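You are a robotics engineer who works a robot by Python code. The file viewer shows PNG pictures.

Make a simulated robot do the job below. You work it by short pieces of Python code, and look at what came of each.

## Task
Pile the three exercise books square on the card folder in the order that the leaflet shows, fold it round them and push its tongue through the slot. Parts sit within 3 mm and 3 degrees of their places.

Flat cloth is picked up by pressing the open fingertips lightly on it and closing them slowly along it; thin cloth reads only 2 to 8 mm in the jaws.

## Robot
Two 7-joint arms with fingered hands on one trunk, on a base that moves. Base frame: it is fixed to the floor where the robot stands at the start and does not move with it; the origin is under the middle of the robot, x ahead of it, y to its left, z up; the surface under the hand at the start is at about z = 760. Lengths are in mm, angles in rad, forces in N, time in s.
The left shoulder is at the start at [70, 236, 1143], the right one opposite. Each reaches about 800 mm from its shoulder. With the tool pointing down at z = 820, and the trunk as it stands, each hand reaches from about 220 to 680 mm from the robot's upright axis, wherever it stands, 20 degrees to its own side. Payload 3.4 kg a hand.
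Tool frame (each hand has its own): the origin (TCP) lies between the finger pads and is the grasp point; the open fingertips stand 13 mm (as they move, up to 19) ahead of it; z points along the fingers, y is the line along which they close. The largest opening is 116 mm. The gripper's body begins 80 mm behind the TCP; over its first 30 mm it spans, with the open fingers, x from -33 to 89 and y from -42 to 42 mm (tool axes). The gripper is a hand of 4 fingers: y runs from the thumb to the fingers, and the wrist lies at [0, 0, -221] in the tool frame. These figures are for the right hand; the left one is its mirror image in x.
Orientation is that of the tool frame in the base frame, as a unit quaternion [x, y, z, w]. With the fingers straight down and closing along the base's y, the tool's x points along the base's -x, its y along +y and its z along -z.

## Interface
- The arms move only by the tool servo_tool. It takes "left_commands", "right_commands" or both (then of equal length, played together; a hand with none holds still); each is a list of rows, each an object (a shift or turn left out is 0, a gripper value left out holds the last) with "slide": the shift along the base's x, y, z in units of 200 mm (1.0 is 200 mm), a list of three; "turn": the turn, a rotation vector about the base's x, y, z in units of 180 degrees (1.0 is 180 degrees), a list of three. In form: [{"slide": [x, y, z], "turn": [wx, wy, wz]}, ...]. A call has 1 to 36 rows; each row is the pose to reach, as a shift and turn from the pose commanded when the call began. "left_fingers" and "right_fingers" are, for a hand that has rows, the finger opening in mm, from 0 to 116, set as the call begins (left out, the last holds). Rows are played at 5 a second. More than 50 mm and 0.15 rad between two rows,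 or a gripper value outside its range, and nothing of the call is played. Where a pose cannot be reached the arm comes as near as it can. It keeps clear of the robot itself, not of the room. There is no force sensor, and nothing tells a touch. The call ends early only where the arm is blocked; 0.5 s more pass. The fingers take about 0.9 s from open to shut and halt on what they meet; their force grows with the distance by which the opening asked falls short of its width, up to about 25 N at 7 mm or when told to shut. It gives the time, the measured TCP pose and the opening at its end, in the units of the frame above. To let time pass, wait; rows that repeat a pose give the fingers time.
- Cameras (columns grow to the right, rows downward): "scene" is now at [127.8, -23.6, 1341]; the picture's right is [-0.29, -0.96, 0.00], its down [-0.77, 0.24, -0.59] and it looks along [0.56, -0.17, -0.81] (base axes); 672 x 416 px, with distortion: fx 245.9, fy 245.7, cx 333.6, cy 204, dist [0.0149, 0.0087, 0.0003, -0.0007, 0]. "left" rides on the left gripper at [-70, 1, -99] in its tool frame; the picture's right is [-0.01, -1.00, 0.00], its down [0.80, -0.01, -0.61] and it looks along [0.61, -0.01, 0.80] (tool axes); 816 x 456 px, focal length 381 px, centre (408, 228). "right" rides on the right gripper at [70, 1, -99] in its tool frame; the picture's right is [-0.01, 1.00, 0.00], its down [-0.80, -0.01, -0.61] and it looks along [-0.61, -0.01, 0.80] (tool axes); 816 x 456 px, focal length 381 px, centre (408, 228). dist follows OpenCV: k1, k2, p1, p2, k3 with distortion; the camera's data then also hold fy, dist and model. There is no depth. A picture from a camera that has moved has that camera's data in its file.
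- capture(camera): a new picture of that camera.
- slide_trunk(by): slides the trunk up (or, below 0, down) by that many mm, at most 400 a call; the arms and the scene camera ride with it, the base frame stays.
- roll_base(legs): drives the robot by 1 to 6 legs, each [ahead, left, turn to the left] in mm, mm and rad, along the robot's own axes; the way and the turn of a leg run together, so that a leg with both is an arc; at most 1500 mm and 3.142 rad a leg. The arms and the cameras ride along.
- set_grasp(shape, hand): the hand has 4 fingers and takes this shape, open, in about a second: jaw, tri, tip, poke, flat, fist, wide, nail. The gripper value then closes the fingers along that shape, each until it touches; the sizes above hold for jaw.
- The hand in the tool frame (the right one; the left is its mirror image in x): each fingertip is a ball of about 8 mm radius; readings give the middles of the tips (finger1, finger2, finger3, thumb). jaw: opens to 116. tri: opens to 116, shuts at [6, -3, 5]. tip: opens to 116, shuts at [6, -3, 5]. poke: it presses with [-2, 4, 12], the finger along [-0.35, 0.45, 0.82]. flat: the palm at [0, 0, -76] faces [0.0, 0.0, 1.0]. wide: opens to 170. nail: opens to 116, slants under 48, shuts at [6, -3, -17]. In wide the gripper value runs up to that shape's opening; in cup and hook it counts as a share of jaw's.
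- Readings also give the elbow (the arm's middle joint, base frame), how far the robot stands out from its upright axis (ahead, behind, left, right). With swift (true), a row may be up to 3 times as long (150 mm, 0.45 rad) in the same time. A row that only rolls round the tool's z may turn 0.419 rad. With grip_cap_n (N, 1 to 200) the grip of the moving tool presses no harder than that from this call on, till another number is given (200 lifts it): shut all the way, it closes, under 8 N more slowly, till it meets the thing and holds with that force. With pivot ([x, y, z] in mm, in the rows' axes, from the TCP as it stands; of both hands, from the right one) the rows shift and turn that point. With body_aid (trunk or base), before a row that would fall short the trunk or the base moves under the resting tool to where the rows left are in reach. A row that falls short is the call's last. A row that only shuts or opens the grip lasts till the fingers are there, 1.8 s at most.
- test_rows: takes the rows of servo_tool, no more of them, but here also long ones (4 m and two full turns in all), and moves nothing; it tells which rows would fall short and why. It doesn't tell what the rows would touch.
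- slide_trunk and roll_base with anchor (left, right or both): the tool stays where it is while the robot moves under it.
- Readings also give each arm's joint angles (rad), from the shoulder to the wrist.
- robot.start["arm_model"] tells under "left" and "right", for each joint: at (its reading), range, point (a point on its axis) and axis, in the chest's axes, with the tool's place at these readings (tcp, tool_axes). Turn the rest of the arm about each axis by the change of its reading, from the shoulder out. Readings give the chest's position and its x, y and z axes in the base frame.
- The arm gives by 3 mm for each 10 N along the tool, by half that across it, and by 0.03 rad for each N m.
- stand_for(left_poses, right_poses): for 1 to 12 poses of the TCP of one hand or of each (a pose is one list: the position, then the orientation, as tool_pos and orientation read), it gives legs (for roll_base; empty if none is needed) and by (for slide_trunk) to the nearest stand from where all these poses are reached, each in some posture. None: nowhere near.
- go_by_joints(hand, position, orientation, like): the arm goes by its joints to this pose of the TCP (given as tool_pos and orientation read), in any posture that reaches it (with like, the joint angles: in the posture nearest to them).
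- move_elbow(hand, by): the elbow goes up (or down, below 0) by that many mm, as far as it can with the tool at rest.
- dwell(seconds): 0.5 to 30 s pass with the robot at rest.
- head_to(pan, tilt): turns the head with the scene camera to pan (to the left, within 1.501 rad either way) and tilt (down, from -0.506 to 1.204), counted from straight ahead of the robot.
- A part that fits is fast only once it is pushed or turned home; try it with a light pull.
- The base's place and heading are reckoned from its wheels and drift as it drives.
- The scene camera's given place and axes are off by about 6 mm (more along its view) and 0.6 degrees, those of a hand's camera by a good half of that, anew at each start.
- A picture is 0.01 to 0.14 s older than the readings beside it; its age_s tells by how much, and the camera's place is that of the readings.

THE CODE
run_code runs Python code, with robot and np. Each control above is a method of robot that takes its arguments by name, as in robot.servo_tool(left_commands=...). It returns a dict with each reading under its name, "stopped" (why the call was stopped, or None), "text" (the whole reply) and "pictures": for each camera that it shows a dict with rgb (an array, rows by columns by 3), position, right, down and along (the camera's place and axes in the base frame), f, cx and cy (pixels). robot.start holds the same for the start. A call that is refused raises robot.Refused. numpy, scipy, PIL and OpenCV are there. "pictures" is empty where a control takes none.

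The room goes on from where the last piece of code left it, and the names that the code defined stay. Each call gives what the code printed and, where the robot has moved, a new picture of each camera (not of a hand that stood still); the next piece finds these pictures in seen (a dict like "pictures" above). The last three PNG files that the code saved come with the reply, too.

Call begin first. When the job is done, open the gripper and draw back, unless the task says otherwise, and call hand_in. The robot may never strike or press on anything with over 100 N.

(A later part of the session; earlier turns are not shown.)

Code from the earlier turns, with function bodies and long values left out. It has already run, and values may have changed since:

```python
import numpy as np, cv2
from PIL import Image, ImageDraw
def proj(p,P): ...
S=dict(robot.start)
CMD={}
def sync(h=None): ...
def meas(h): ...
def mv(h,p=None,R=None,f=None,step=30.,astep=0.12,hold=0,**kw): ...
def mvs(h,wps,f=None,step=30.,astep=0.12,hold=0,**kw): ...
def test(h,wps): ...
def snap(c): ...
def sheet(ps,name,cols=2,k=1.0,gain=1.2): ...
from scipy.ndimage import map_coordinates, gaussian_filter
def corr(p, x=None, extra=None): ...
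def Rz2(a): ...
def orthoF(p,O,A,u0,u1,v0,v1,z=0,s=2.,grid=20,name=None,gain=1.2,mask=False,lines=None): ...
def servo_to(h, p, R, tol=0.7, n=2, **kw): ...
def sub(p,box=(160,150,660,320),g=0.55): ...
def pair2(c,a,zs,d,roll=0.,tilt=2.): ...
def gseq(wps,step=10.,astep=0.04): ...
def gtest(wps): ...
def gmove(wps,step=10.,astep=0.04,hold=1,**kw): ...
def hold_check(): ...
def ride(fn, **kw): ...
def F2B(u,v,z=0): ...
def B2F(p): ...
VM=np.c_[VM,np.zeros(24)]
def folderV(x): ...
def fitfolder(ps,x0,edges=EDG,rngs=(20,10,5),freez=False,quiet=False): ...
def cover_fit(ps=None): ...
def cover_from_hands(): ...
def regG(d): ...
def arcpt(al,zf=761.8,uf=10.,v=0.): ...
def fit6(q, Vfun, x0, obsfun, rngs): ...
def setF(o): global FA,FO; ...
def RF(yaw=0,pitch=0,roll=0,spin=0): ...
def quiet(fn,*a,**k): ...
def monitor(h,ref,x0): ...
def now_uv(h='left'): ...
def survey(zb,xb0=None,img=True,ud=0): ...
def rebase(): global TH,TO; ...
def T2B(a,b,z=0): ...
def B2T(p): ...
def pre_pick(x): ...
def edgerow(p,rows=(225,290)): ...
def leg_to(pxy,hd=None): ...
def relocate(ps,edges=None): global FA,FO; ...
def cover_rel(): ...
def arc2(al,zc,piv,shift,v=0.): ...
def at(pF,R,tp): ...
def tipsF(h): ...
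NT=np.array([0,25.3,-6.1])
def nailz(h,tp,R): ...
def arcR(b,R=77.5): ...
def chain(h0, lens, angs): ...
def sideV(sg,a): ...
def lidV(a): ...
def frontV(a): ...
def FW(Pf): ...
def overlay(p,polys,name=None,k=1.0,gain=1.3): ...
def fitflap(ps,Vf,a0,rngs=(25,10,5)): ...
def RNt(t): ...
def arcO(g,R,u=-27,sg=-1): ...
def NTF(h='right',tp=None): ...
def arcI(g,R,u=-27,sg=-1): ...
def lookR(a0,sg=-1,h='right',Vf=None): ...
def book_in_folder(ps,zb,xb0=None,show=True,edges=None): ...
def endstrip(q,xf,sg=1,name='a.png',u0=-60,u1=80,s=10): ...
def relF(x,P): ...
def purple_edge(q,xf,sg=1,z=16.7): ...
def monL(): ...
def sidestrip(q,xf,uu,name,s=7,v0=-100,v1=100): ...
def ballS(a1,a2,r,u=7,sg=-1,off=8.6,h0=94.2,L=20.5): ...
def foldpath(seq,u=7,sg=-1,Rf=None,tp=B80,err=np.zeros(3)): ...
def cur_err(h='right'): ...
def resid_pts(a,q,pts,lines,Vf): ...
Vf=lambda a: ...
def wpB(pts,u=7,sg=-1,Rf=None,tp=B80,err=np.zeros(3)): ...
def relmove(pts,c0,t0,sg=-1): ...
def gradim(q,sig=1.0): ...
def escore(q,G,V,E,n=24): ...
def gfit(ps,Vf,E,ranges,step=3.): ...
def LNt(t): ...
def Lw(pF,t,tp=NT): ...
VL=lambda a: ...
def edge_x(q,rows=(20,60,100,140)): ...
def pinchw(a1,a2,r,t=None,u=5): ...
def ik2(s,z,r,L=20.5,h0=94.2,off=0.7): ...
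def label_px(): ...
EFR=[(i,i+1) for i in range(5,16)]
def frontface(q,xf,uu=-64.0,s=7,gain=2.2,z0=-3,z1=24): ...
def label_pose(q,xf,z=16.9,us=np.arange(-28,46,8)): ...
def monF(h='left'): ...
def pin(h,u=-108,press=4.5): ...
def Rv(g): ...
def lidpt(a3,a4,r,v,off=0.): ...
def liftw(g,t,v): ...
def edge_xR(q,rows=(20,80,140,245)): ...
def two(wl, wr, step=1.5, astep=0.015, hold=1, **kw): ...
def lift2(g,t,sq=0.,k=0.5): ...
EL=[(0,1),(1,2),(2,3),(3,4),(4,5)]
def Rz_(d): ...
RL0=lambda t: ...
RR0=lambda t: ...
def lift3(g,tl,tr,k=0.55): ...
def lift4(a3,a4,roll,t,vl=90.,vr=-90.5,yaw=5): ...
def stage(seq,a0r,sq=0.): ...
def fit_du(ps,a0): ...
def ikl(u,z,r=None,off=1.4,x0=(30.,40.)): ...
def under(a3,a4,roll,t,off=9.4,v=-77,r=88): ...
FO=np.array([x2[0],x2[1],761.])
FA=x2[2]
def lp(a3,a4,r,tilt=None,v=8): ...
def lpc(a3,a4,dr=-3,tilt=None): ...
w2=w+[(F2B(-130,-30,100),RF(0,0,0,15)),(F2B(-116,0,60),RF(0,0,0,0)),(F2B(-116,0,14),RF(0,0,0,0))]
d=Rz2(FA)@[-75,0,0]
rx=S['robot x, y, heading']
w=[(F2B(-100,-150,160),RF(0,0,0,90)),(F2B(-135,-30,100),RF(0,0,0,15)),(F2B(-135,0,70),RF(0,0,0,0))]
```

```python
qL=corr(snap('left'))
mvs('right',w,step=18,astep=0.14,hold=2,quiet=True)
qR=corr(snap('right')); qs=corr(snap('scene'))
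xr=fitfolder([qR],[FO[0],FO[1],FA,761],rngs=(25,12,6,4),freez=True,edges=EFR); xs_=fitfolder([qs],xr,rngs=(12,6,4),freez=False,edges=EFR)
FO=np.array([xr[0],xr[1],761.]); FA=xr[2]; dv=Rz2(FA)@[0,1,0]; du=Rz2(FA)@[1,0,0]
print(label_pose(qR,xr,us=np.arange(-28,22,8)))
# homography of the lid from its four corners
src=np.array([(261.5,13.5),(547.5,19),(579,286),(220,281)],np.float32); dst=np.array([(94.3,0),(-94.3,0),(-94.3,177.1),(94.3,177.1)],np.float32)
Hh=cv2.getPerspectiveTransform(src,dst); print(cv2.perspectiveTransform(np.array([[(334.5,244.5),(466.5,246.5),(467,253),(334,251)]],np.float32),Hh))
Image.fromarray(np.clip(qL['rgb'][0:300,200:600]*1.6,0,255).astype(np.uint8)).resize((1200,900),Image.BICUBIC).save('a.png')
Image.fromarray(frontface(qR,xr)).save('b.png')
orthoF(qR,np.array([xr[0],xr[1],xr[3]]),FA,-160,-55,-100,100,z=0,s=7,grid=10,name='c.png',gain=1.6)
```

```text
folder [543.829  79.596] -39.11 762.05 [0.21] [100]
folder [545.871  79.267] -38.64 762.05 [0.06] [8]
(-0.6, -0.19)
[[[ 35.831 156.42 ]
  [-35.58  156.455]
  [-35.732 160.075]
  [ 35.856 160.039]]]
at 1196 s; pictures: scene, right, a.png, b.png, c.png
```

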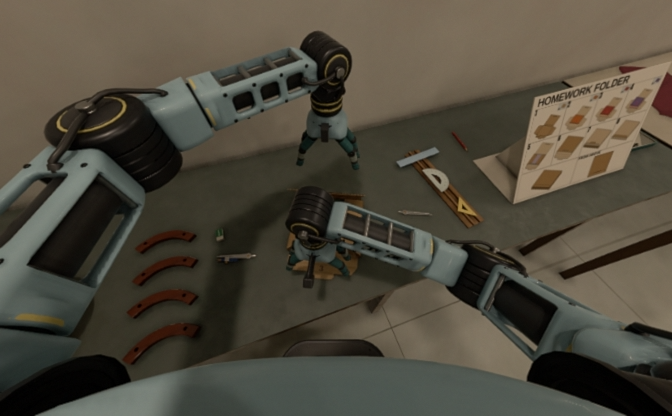

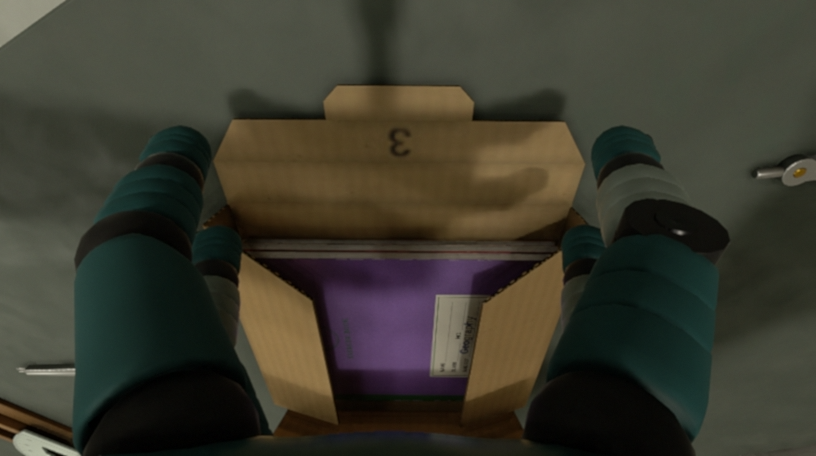

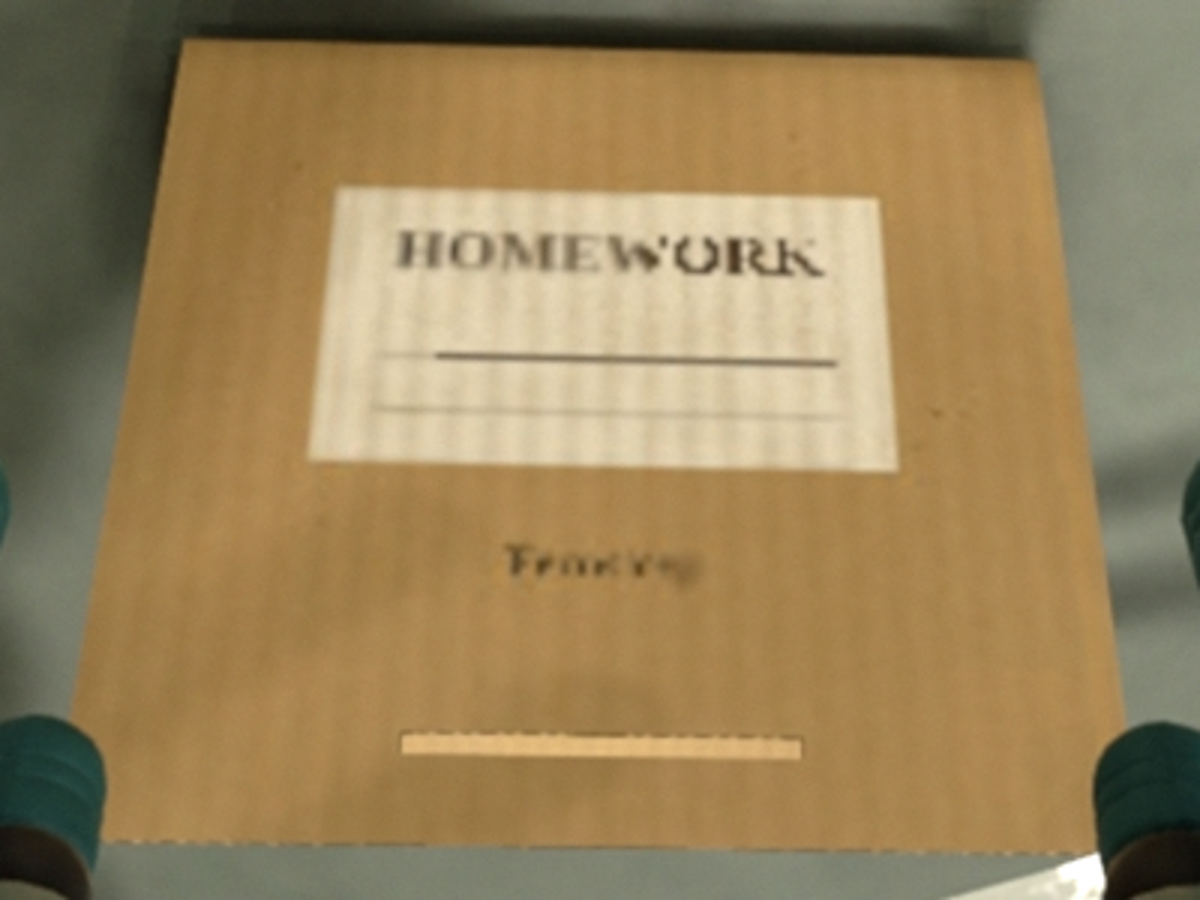

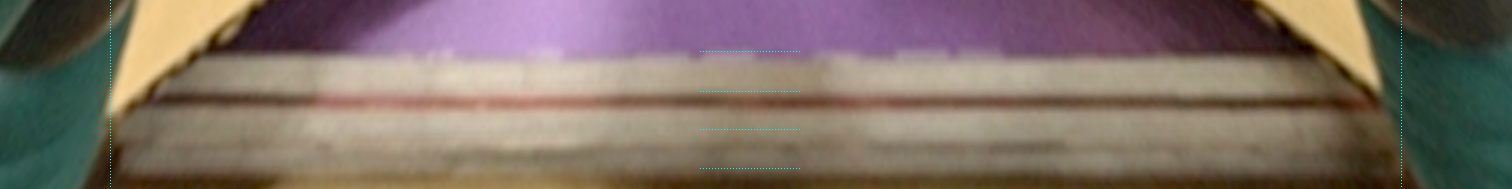

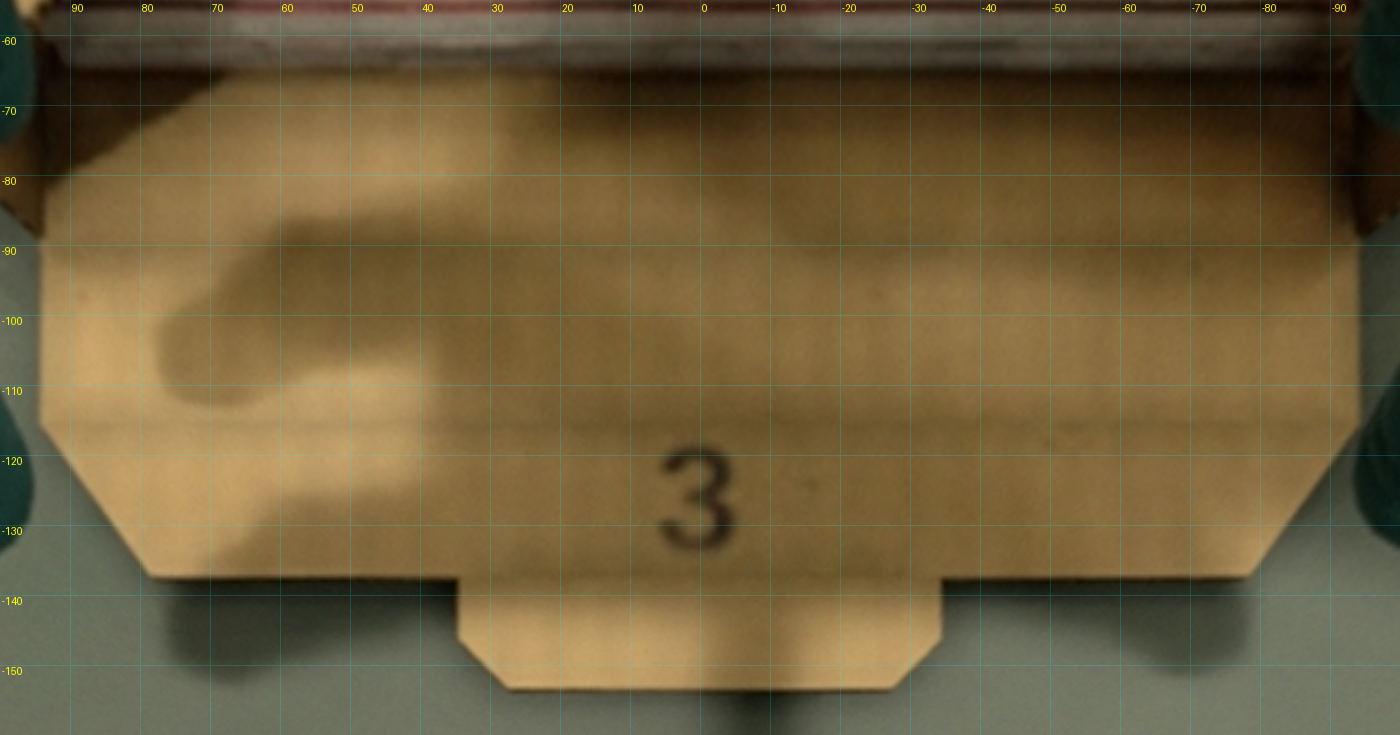

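```python
def pin(h,u=-108,press=4.5):
    R=RF(0,0,0,180 if h=='left' else 0)
    mvs(h,[(F2B(u,0,30),R)],f=100,step=15,astep=0.14,hold=1,quiet=True)
    servo_to(h,F2B(u,0,20),R,step=8,n=1)
    z_=meas(h)[0][2]-761
    mv(h,CMD[h][0]+[0,0,-(z_-13.5)-press],None,step=3,hold=2); print(tipsF(h))
pin('right',-115)
RBk=Rv(14)*LNt(0); NB=np.array([19,0,5.])
print(Rz2(FA).T@RBk.apply(NB))
w=[at((100,0,200),RBk,NB),at((118,0,120),RBk,NB),at((124,0,40),RBk,NB),at((124,0,13),RBk,NB)]; print(test('left',w))
mvs('left',w[:3],f=100,step=15,astep=0.1,hold=1)
servo_to('left',*at((124,0,20),RBk,NB),step=8,n=1); print(tipsF('left'))
def lidV(a):
    c=chain(91.,(22.,176.7),a)
    return np.array([(c[0][0],94.3,0),(c[1][0],94.3,c[1][1]),(c[2][0],94.3,c[2][1]),(c[2][0],-94.3,c[2][1]),(c[1][0],-94.3,c[1][1]),(c[0][0],-94.3,0)])
qL=corr(snap('left')); qR=corr(snap('right'))
sheet([overlay(qL,[lidV([49,75]),lidV([49,75])[[1,4]]]),overlay(qR,[lidV([49,75]),VM[5:17]])],'a.png',gain=1.0)
```

```text
right at [454.5 153.4 780.7] err [-0.1  1.3 -0.3] [-0.25  0.33 -0.05] w 99.6
right at [454.4 152.2 773.4] err [0.6 1.5 6.6] rot err [0.  0.1 0.2] w 99.5 t 1200.5
[[-134.908   57.252    8.099]
 [ -96.51    57.592    7.326]
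 [ -96.688  -57.709    8.404]
 [-134.287  -58.146    8.075]]
[-17.226   0.     -9.448]
every row is in reach
left fingertips at the last pose, as now bent (base frame): [[709.0, 28.0, 784.0], [680.0, 51.0, 774.0], [597.0, -52.0, 776.0], [626.0, -75.0, 784.0]]
left at [652.  -10.9 811.5] err [-1.4 -1.4  1.1] rot err [-0.1  0.2  0.2] w 100.6 t 1204.3
left at [652.9 -11.5 790.1] err [-0.5 -2.  -0.3] [-0.12  0.16  0.24] w 100.6
[[161.157  55.994  28.756]
 [125.156  54.91   19.399]
 [125.376 -60.092  19.207]
 [162.494 -59.303  28.636]]
at 1206 s; pictures: scene, right, left, a.png
```

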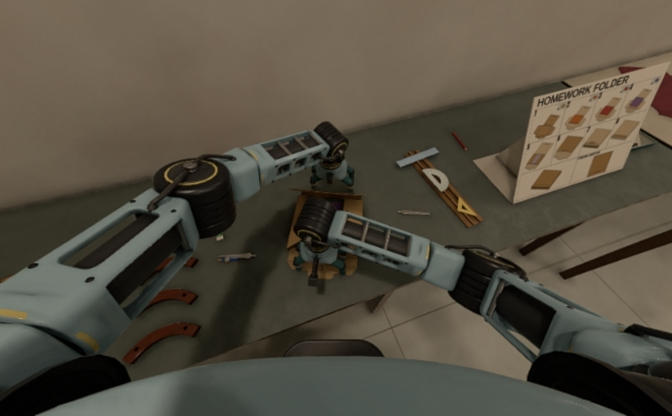

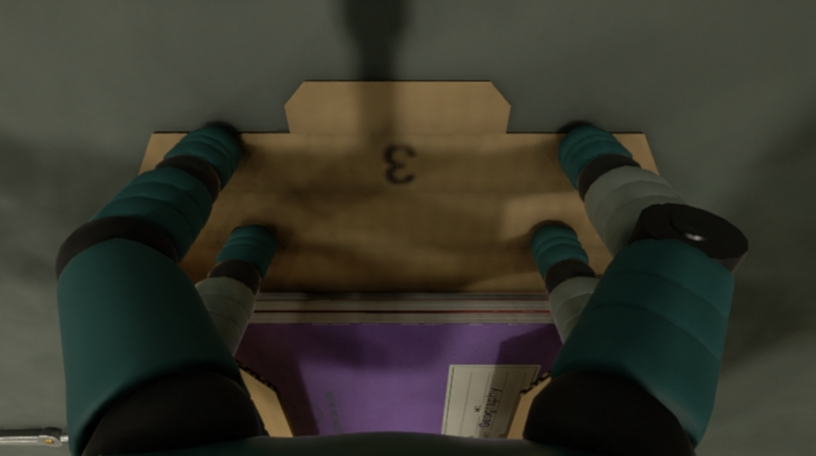

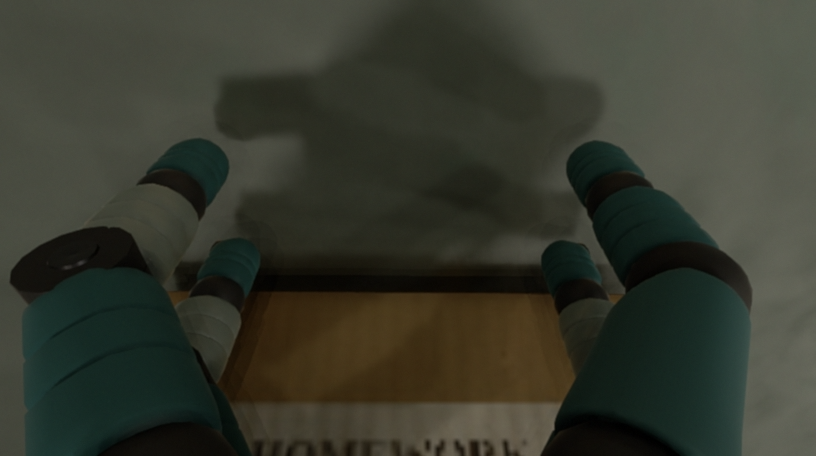

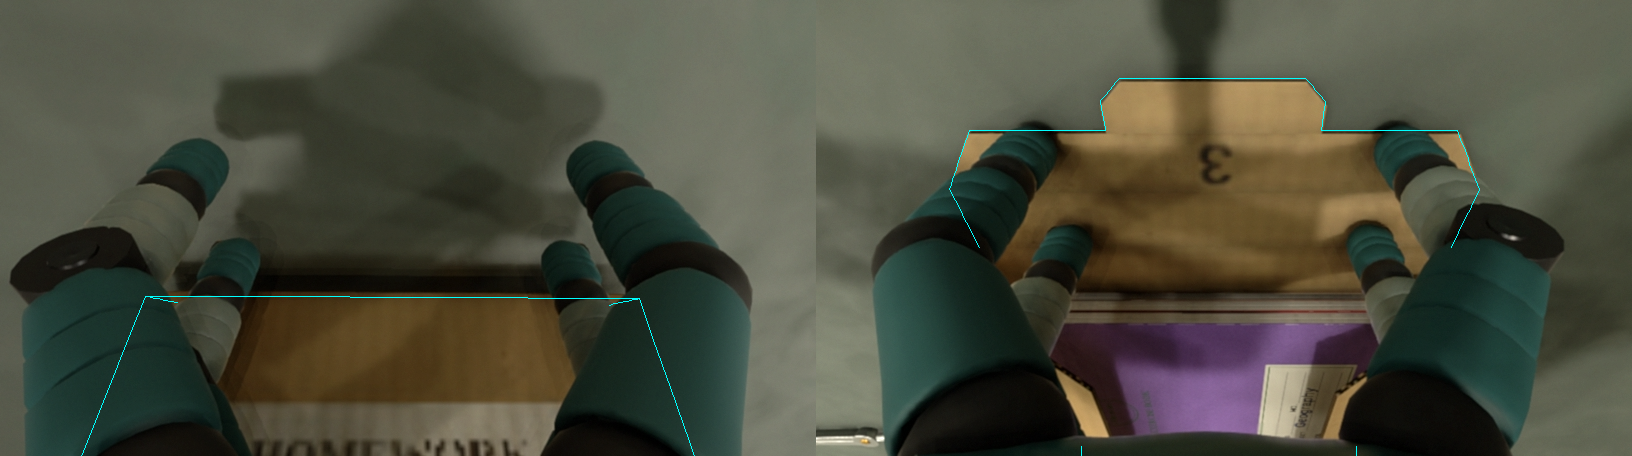

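```python
mv('right',CMD['right'][0]+[0,0,1.8],None,step=2,hold=1,quiet=True)
def front_u(h='right'):
    q=corr(snap(h)); x=quiet(fitfolder,[q],[FO[0],FO[1],FA,761],rngs=(12,6,4),freez=True,edges=[(i,i+1) for i in range(7,14)])
    im=orthoF(q,np.array([x[0],x[1],x[3]]),x[2],-80,-45,-25,15,z=16.9,s=10,grid=0,gain=1.0).astype(float)
    pr=gaussian_filter((im[...,2]-im[...,1]).mean(1),3); j=int(np.argmin(np.diff(pr)))
    g=gaussian_filter(q['rgb'][300:345,330:430,2].astype(float).mean(1)-q['rgb'][300:345,330:430,1].astype(float).mean(1),0.8); dd=np.diff(g); k=int(np.argmax(dd)); kk=k+(dd[k-1]-dd[k+1])/(2*(dd[k-1]-2*dd[k]+dd[k+1]))
    return round(-45-(j+1)/10,1),round(300+kk,2),B2F(np.r_[x[:2],761])[:2].round(1)
def corner_u(h='left'):
    q=corr(snap(h)); g=gaussian_filter(q['rgb'][240:380,330:470,0].astype(float).mean(1),0.8); return q,240+int(np.argmax(np.diff(g)))
print(front_u())
t0=tipsF('left')[1:3].mean(0); c0=CMD['left'][0].copy()
def relu(pts,c0,t0): return [(c0+du*(u_-t0[0])+np.array([0,0,z_-t0[2]]),None) for u_,z_ in pts]
mvs('left',relu([(122,12),(116,12),(113,12.8),(109.5,15),(106,16.5)],c0,t0),step=1.5,hold=1,quiet=True); print(tipsF('left')[1:3].mean(0),front_u())
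mvs('left',relu([(103,17.3),(100.5,17.5)],c0,t0),step=1.5,hold=1,quiet=True); print(tipsF('left')[1:3].mean(0),front_u())
qL=corr(snap('left')); qR=corr(snap('right'))
sheet([overlay(qL,[lidV([90,75])[[1,4]],lidV([90,75])[[0,5]]]),qR],'a.png',gain=1.2)
```

```text
(-64.1, np.float64(322.54), array([-0.2, -0.8]))
[106.854  -2.224  16.948] (-64.0, np.float64(322.82), array([-0.5, -0.7]))
[102.056  -1.709  20.079] (-64.2, np.float64(322.63), array([-0.2,  0.5]))
at 1212 s; pictures: scene, left, a.png
```

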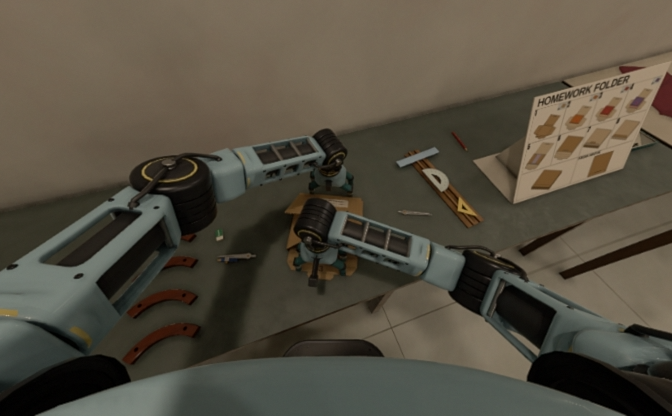

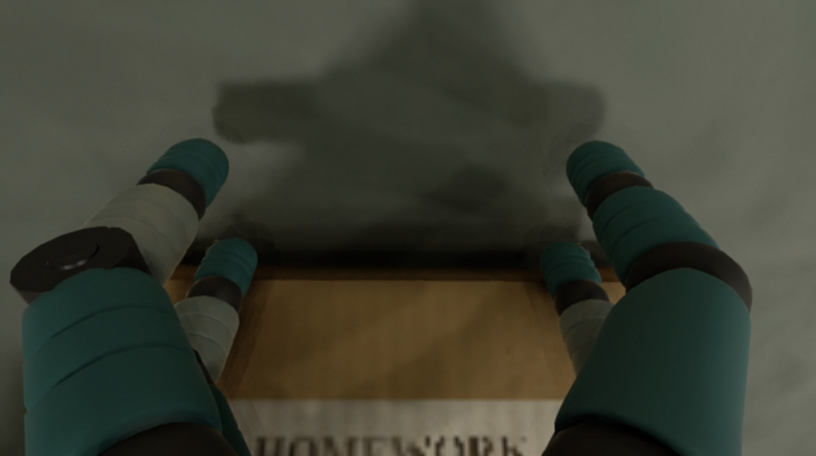

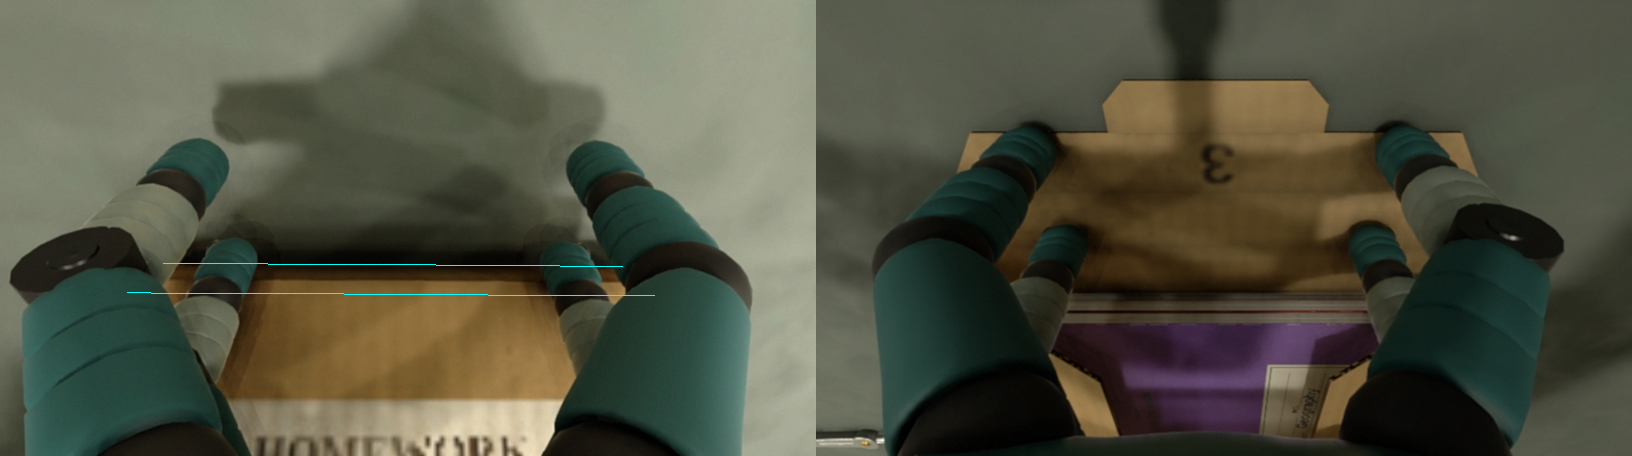

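```python
def wallspan():
    q=corr(snap('left')); g=gaussian_filter(np.log(q['rgb'][240:340,330:470,0].astype(float).mean(1)+3),0.8); d=np.diff(g)
    from scipy.signal import find_peaks
    pk,_=find_peaks(d,height=0.03); return q,[(240+int(p),round(float(d[p]),2)) for p in pk]
print(wallspan()[1]); u_=100.5
for i in range(6):
    u_-=1.3
    mvs('left',relu([(u_,17.3)],c0,t0),step=1.5,hold=1,quiet=True); f=front_u(); qL,pk=wallspan(); print(round(u_,1),tipsF('left')[1:3].mean(0),f,pk)
    if f[0]<-64.55 or (len(pk)>1 and pk[-1][0]-pk[0][0]>=33): break
qR=corr(snap('right'))
sheet([overlay(qL,[lidV([90,75])[[1,4]],lidV([90,75])[[0,5]]]),qR],'a.png',gain=1.2)
```

```text
[(267, 0.19), (279, 0.2)]
99.2 [99.506 -0.946 19.004] (-64.1, np.float64(322.52), array([-0.3,  0.6])) [(263, 0.21), (279, 0.18)]
97.9 [100.06   -1.157  20.393] (-64.0, np.float64(322.53), array([-0.3,  0.6])) [(259, 0.21), (270, 0.04), (280, 0.15)]
96.6 [97.902 -1.132 18.782] (-64.0, np.float64(322.47), array([-0.4,  0.6])) [(255, 0.25), (266, 0.05), (280, 0.12)]
95.3 [97.612 -0.953 20.326] (-64.0, np.float64(322.44), array([-0.5,  0.6])) [(253, 0.25), (281, 0.14)]
94.0 [95.001 -1.197 19.451] (-64.0, np.float64(322.52), array([-0.6,  0.6])) [(249, 0.3), (281, 0.12)]
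92.7 [93.978 -2.106 19.084] (-64.0, np.float64(322.45), array([-0.6,  0.6])) [(248, 0.31), (281, 0.12)]
at 1216 s; pictures: scene, left, a.png
```

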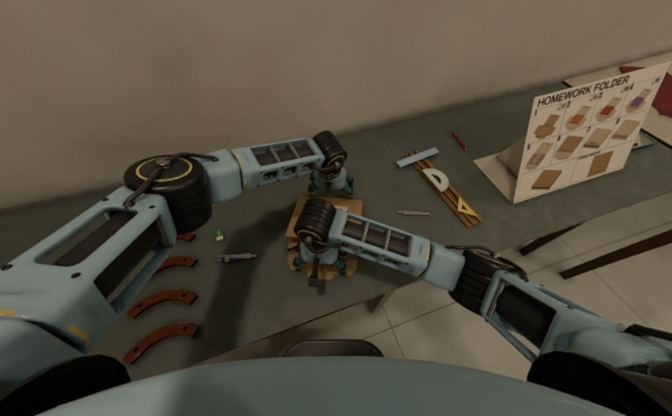

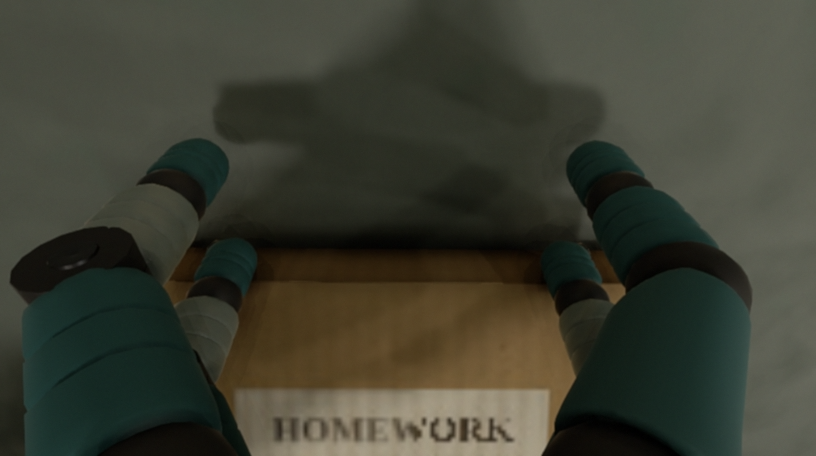

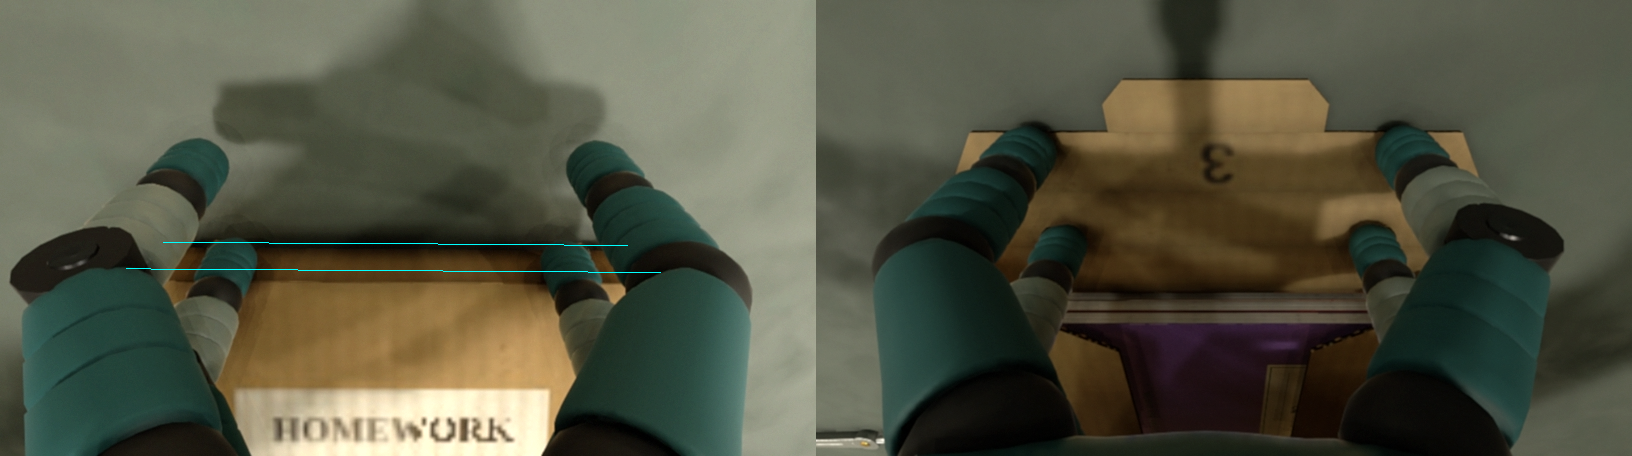

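```python
import inspect
r=robot.dwell(seconds=10)
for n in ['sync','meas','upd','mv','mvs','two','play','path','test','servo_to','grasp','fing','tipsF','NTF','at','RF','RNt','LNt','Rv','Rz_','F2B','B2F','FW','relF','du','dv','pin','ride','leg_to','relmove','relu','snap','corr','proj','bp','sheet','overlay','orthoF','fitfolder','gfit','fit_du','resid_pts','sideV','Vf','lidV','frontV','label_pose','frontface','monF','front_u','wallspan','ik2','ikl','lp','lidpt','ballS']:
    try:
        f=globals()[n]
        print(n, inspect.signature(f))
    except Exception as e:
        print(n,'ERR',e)
for n in ['NT','BN','BL','BR','B80','PC','NB','FO','FA']:
    print(n, globals().get(n))
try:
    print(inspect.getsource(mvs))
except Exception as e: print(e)
```

```text
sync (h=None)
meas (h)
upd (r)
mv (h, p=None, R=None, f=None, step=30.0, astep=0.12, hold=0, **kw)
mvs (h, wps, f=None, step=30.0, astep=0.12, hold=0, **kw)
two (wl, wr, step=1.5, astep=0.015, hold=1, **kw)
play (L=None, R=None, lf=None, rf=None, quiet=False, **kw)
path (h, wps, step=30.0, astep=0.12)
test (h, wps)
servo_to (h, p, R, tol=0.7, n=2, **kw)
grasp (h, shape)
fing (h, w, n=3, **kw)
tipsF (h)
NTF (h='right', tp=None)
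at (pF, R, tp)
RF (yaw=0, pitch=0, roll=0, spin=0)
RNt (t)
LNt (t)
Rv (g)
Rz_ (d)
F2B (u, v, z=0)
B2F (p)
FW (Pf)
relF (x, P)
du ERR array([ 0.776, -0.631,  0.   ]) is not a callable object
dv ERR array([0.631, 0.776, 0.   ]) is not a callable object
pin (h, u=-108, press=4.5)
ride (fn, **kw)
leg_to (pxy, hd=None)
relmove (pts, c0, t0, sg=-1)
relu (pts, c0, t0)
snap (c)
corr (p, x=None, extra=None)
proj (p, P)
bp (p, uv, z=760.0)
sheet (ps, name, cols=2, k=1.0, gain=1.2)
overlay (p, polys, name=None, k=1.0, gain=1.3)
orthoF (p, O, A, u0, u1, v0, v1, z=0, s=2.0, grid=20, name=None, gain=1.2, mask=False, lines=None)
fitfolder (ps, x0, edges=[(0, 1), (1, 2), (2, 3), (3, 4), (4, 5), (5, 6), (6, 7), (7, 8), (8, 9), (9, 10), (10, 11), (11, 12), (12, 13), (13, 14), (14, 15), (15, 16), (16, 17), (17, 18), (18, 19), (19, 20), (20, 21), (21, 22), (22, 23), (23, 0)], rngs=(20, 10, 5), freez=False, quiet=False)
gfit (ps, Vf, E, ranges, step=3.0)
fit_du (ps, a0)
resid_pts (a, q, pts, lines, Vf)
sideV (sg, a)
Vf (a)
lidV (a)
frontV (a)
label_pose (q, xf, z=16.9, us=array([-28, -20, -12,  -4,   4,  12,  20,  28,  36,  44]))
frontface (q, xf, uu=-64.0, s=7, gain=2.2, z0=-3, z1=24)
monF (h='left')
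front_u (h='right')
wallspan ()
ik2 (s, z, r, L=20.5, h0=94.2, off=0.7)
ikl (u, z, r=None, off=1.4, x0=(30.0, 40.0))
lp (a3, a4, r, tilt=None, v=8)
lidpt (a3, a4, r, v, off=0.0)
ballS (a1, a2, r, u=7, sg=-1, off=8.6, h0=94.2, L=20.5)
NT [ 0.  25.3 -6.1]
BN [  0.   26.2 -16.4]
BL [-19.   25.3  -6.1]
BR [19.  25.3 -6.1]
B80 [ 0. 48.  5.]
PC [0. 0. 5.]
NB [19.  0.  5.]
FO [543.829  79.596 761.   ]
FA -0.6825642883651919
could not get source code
at 1226 s; pictures: scene
```

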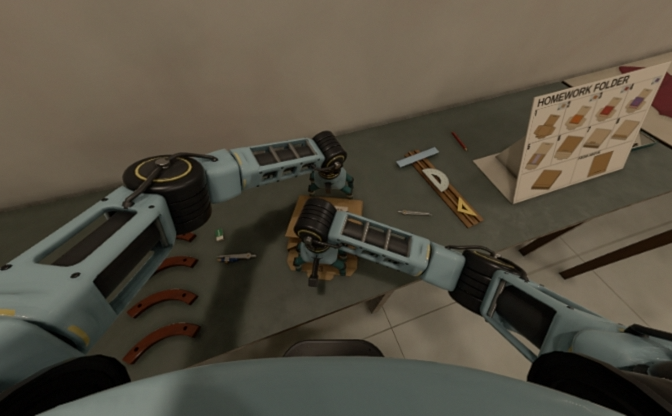

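```python
import dis
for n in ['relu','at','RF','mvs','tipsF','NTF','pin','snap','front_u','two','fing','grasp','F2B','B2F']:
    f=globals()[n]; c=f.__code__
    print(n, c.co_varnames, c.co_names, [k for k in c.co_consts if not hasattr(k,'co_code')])
print(CMD)
print(tipsF('left')); print(tipsF('right'))
print(c0,t0)
pl=snap('left'); pr=snap('right')
sheet([pl,pr],'a.png',cols=1)
```

```text
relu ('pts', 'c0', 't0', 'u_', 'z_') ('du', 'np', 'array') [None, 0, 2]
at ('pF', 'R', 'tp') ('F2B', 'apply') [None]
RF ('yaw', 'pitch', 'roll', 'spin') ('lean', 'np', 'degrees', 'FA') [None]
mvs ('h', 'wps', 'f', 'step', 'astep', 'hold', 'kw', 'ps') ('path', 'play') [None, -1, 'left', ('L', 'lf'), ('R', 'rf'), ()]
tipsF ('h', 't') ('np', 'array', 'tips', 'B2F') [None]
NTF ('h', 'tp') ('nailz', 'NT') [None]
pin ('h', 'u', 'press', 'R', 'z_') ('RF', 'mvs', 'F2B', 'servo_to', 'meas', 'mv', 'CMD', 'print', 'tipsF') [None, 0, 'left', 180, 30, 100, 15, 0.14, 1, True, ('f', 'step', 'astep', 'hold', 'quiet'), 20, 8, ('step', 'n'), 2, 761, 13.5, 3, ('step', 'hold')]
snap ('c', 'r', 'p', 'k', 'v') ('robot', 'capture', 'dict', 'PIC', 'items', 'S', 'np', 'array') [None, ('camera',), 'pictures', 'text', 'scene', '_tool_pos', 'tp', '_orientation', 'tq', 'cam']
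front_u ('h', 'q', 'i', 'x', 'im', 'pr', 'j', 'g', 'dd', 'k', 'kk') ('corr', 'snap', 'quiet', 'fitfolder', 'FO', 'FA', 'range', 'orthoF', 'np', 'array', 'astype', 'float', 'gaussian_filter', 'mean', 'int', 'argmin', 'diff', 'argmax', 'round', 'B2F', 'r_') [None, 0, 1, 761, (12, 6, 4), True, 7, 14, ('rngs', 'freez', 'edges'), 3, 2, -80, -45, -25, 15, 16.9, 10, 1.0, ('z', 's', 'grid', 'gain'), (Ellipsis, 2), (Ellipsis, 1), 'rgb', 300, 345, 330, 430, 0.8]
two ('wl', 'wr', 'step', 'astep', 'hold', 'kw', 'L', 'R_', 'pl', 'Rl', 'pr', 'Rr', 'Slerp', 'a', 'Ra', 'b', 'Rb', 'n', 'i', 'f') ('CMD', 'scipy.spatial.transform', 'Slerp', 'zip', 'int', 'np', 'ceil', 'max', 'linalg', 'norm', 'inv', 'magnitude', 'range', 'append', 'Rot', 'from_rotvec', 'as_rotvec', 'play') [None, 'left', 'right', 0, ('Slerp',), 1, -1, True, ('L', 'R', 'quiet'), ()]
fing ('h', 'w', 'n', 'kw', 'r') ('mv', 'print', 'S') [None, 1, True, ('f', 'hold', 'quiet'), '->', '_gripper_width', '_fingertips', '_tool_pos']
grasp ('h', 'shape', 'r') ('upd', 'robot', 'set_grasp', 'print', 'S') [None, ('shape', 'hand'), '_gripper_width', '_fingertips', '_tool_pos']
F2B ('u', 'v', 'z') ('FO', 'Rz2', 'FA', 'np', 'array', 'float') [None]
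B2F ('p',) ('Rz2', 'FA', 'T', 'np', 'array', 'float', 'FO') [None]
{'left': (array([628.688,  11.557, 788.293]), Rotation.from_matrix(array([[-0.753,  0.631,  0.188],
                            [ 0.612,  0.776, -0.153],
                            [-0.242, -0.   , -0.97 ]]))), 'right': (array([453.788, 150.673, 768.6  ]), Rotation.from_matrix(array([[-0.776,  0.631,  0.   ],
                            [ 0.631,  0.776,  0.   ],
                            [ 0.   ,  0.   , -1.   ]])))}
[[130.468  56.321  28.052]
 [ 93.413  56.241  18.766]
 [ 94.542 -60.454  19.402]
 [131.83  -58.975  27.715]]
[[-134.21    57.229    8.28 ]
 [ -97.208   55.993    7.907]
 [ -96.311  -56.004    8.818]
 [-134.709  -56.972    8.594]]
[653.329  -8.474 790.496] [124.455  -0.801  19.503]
at 1226 s; pictures: a.png
```

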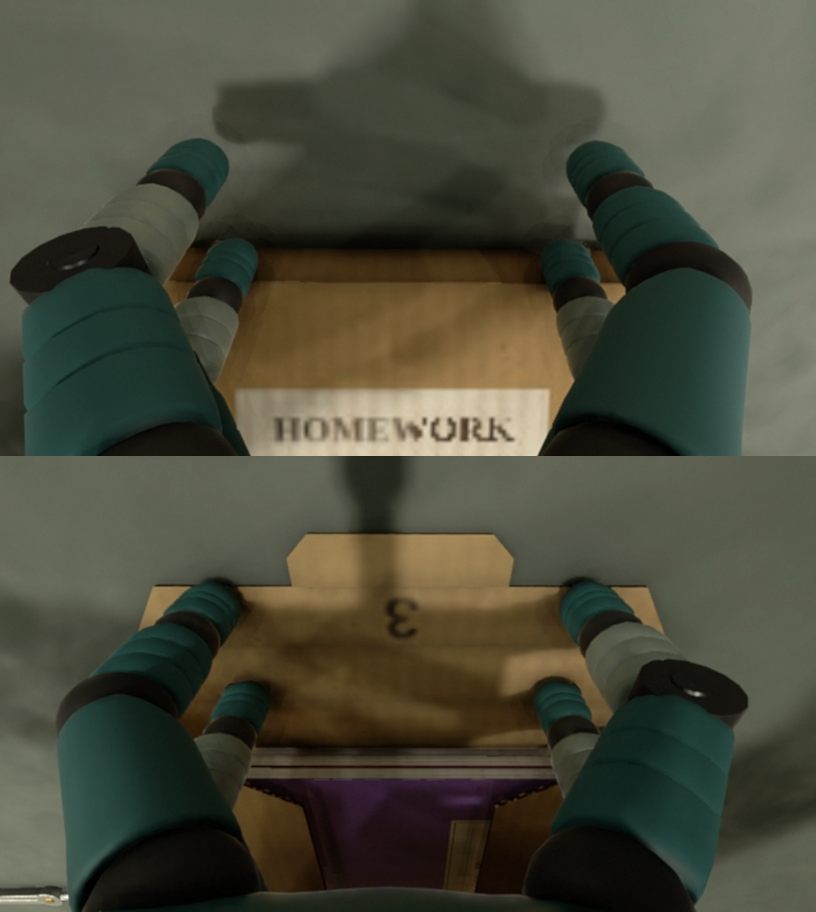

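```python
w=relu([(104,17),(115,16),(125,25)],c0,t0)
print(w)
print(B2F(CMD['left'][0]), B2F(meas('left')[0]))
```

```text
[(array([637.457,   4.429, 787.993]), None), (array([645.992,  -2.51 , 786.993]), None), (array([653.752,  -8.817, 795.993]), None)]
[108.765   0.732  27.293] [111.42   -1.564  28.3  ]
at 1226 s; pictures: none, as the robot has not moved
```

```python
mvs('left',w,step=2.5,hold=1)
p,R=CMD['left']
mvs('left',[(p+np.array([0,0,60]),R)],step=15,hold=1)
print(tipsF('left'))
pl=snap('left'); pr=snap('right')
```

```text
left at [652.9  -9.8 797.2] err [-0.9 -1.   1.2] rot err [-0.2  0.2  0.3] w 100.9 t 1230.1
left at [651.8  -8.5 854. ] err [-2.   0.3 -2. ] rot err [-0.3  0.3  0.2] w 100.9 t 1231.5
[[158.442  57.615  92.391]
 [121.389  57.506  83.1  ]
 [122.112 -58.885  84.492]
 [159.717 -57.681  92.778]]
at 1231 s; pictures: scene, left
```

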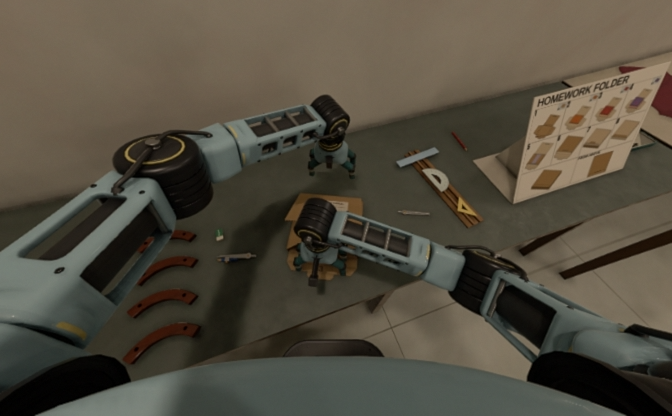

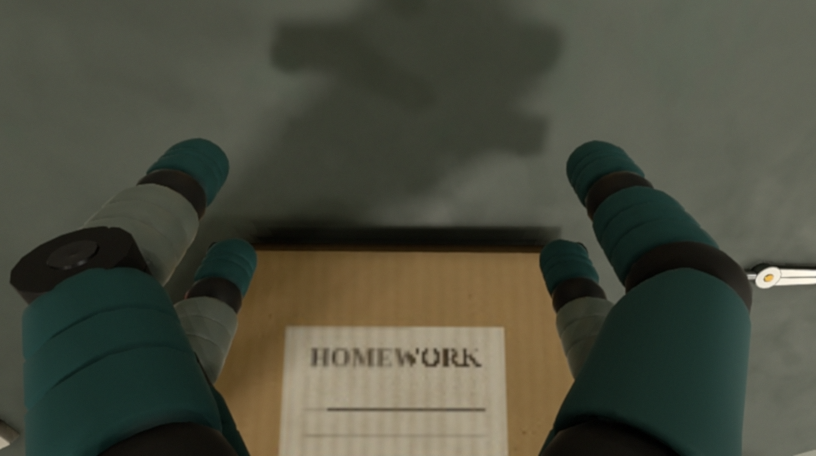

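```python
R=RF(0,0,0,0)
mvs('right',[(F2B(-115,0,25),R)],step=6,hold=0)
mvs('right',[(F2B(-150,0,60),R)],step=15,hold=1)
pr=snap('right'); ps_=snap('scene')
print(front_u('right'))
```

```text
right at [454.4 153.6 788.2] err [-0.2  1.5  2.2] rot err [-0.3  0.2  0.1] w 102.1 t 1232.6
right at [427.7 175.2 823.5] err [0.3 1.  2.5] rot err [-0.2  0.2 -0. ] w 102.1 t 1234.1
code18:56: RuntimeWarning: invalid value encountered in divide
  t=b-a;t/=np.linalg.norm(t,axis=1,keepdims=True)
(-64.4, np.float64(335.92), array([-1.8, -0.4]))
at 1234 s; pictures: scene, right
```

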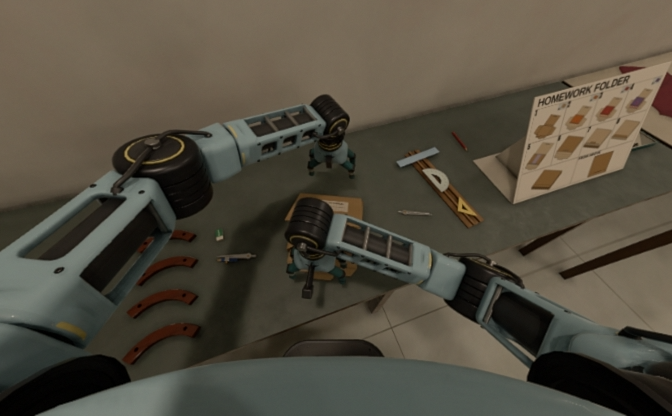

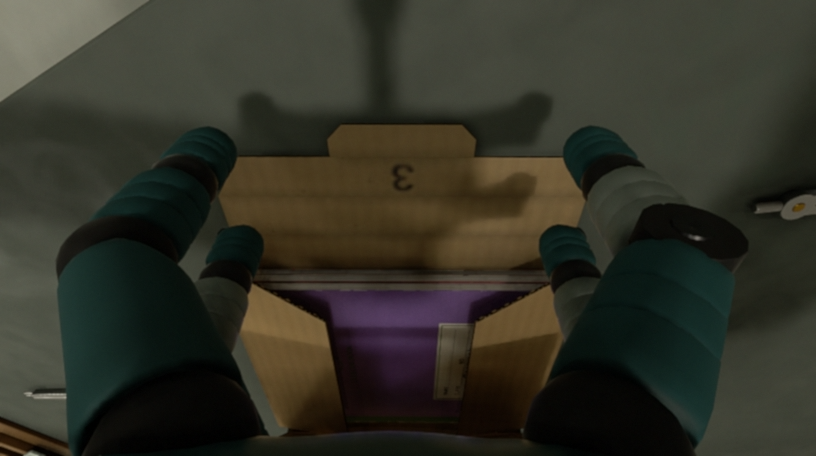

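```python
R=RF(0,0,0,0)
mvs('right',[(F2B(-165,0,150),R)],step=20,hold=2)
pr=corr(snap('right')); pl=corr(snap('left'))
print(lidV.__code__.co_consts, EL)
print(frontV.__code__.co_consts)
print(lidV([60,80]))
```

```text
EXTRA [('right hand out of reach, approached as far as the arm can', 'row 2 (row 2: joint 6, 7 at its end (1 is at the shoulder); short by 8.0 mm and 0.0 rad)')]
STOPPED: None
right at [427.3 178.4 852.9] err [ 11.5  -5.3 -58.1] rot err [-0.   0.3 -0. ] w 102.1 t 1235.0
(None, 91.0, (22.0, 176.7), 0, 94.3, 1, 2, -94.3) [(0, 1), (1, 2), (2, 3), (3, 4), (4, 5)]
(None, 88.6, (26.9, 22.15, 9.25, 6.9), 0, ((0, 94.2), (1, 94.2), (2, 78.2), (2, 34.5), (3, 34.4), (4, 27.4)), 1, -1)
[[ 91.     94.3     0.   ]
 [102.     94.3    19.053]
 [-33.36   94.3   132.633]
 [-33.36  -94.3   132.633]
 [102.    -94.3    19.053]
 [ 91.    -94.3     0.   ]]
at 1235 s; pictures: scene, right
```

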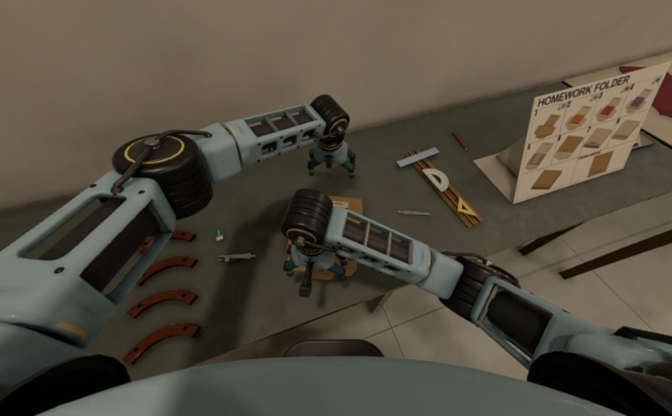

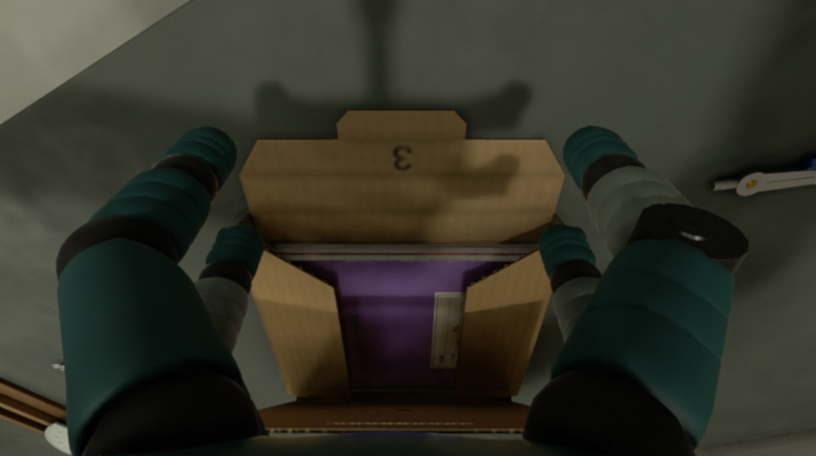

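```python
sync('right')
print(B2F(CMD['right'][0]))
Rm=RF(90,0,0,0).as_matrix(); print('x.v',Rm[:,0]@dv,'y.u',Rm[:,1]@du)
RT=lambda t: Rv(t)*RF(90,0,0,0)
print('z.u',RT(20).as_matrix()[:,2]@du)
ps_=corr(snap('scene'))
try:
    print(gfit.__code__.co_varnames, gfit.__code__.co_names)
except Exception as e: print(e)
for a in ([65,78],[70,78],[70,72]):
    V=lidV(a); print(a, V[2], proj(pr,FW(V)).round(0).tolist(), proj(pl,FW(V)).round(0).tolist())
print('right')
print(test('right',[(F2B(-170,-60,85),RF(45)),(F2B(-170,-60,85),RF(90)),(at((-158,-34,-1.4),RT(11),NT),RT(11)),(at((-130,-34,14),RT(30),NT),RT(30))]))
print(S['right_joints'] if 'right_joints' in S else [k for k in S])
```

```text
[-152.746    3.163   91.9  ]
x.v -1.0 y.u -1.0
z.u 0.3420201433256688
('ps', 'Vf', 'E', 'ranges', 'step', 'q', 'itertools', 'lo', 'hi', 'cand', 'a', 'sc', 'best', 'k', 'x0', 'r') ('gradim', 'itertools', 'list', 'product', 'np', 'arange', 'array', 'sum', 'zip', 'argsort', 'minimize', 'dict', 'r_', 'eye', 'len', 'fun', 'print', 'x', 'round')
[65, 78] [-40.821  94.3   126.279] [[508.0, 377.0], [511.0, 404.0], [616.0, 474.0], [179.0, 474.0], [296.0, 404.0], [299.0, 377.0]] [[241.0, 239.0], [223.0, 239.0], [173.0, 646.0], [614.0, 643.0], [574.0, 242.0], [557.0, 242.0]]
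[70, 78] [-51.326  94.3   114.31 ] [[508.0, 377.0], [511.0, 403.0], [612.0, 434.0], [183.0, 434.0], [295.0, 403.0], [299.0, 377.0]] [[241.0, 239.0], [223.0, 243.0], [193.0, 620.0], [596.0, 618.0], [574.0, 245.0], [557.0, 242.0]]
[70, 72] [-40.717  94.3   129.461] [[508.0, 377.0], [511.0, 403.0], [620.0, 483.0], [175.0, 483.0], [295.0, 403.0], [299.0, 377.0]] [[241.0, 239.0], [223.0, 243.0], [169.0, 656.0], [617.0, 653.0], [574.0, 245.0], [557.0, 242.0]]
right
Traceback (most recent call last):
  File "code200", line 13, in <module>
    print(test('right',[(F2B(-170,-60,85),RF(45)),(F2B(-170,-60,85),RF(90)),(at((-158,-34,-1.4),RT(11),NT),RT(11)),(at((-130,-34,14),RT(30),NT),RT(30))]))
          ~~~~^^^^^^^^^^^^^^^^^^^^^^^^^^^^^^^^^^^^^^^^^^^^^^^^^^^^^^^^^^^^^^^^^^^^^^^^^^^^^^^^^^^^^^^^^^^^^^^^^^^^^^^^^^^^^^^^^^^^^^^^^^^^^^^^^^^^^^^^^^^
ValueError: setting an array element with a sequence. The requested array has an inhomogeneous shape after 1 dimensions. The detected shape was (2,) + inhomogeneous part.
at 1235 s; pictures: none, as the robot has not moved
```

```python
print(at((-158,-34,-1.4),RT(11),NT))
print(test('right',[(F2B(-170,-60,85),RF(45)),(F2B(-170,-60,85),RF(90)),at((-158,-34,-1.4),RT(11),NT),at((-130,-34,14),RT(30),NT)]))
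print([k for k in S]); print(S.get('right_joints'),S.get('left_joints'))
```

```text
(array([419.955, 136.478, 758.44 ]), Rotation.from_matrix(array([[-0.631, -0.762,  0.148],
                            [-0.776,  0.619, -0.12 ],
                            [ 0.   , -0.191, -0.982]])))
every row is in reach
right fingertips at the last pose, as now bent (base frame): [[389.0, 135.0, 748.0], [413.0, 164.0, 748.0], [492.0, 101.0, 806.0], [468.0, 71.0, 806.0]]
['stopped', 'text', 'time', 'left_tool_pos', 'left_orientation', 'left_gripper_width', 'left_shape', 'left_fingertips', 'left_joint angles', 'left_elbow', 'right_tool_pos', 'right_orientation', 'right_gripper_width', 'right_shape', 'right_fingertips', 'right_joint angles', 'right_elbow', 'trunk travel left (down, up)', 'robot x, y, heading', 'stands out', 'chest position', 'chest axes', 'head pan, tilt', 'pictures', 'arm_model', 'right hand out of reach, approached as far as the arm can', "right joints allow a turn about the tool's z of", "left joints allow a turn about the tool's z of", 'taken']
None None
at 1235 s; pictures: scene
```

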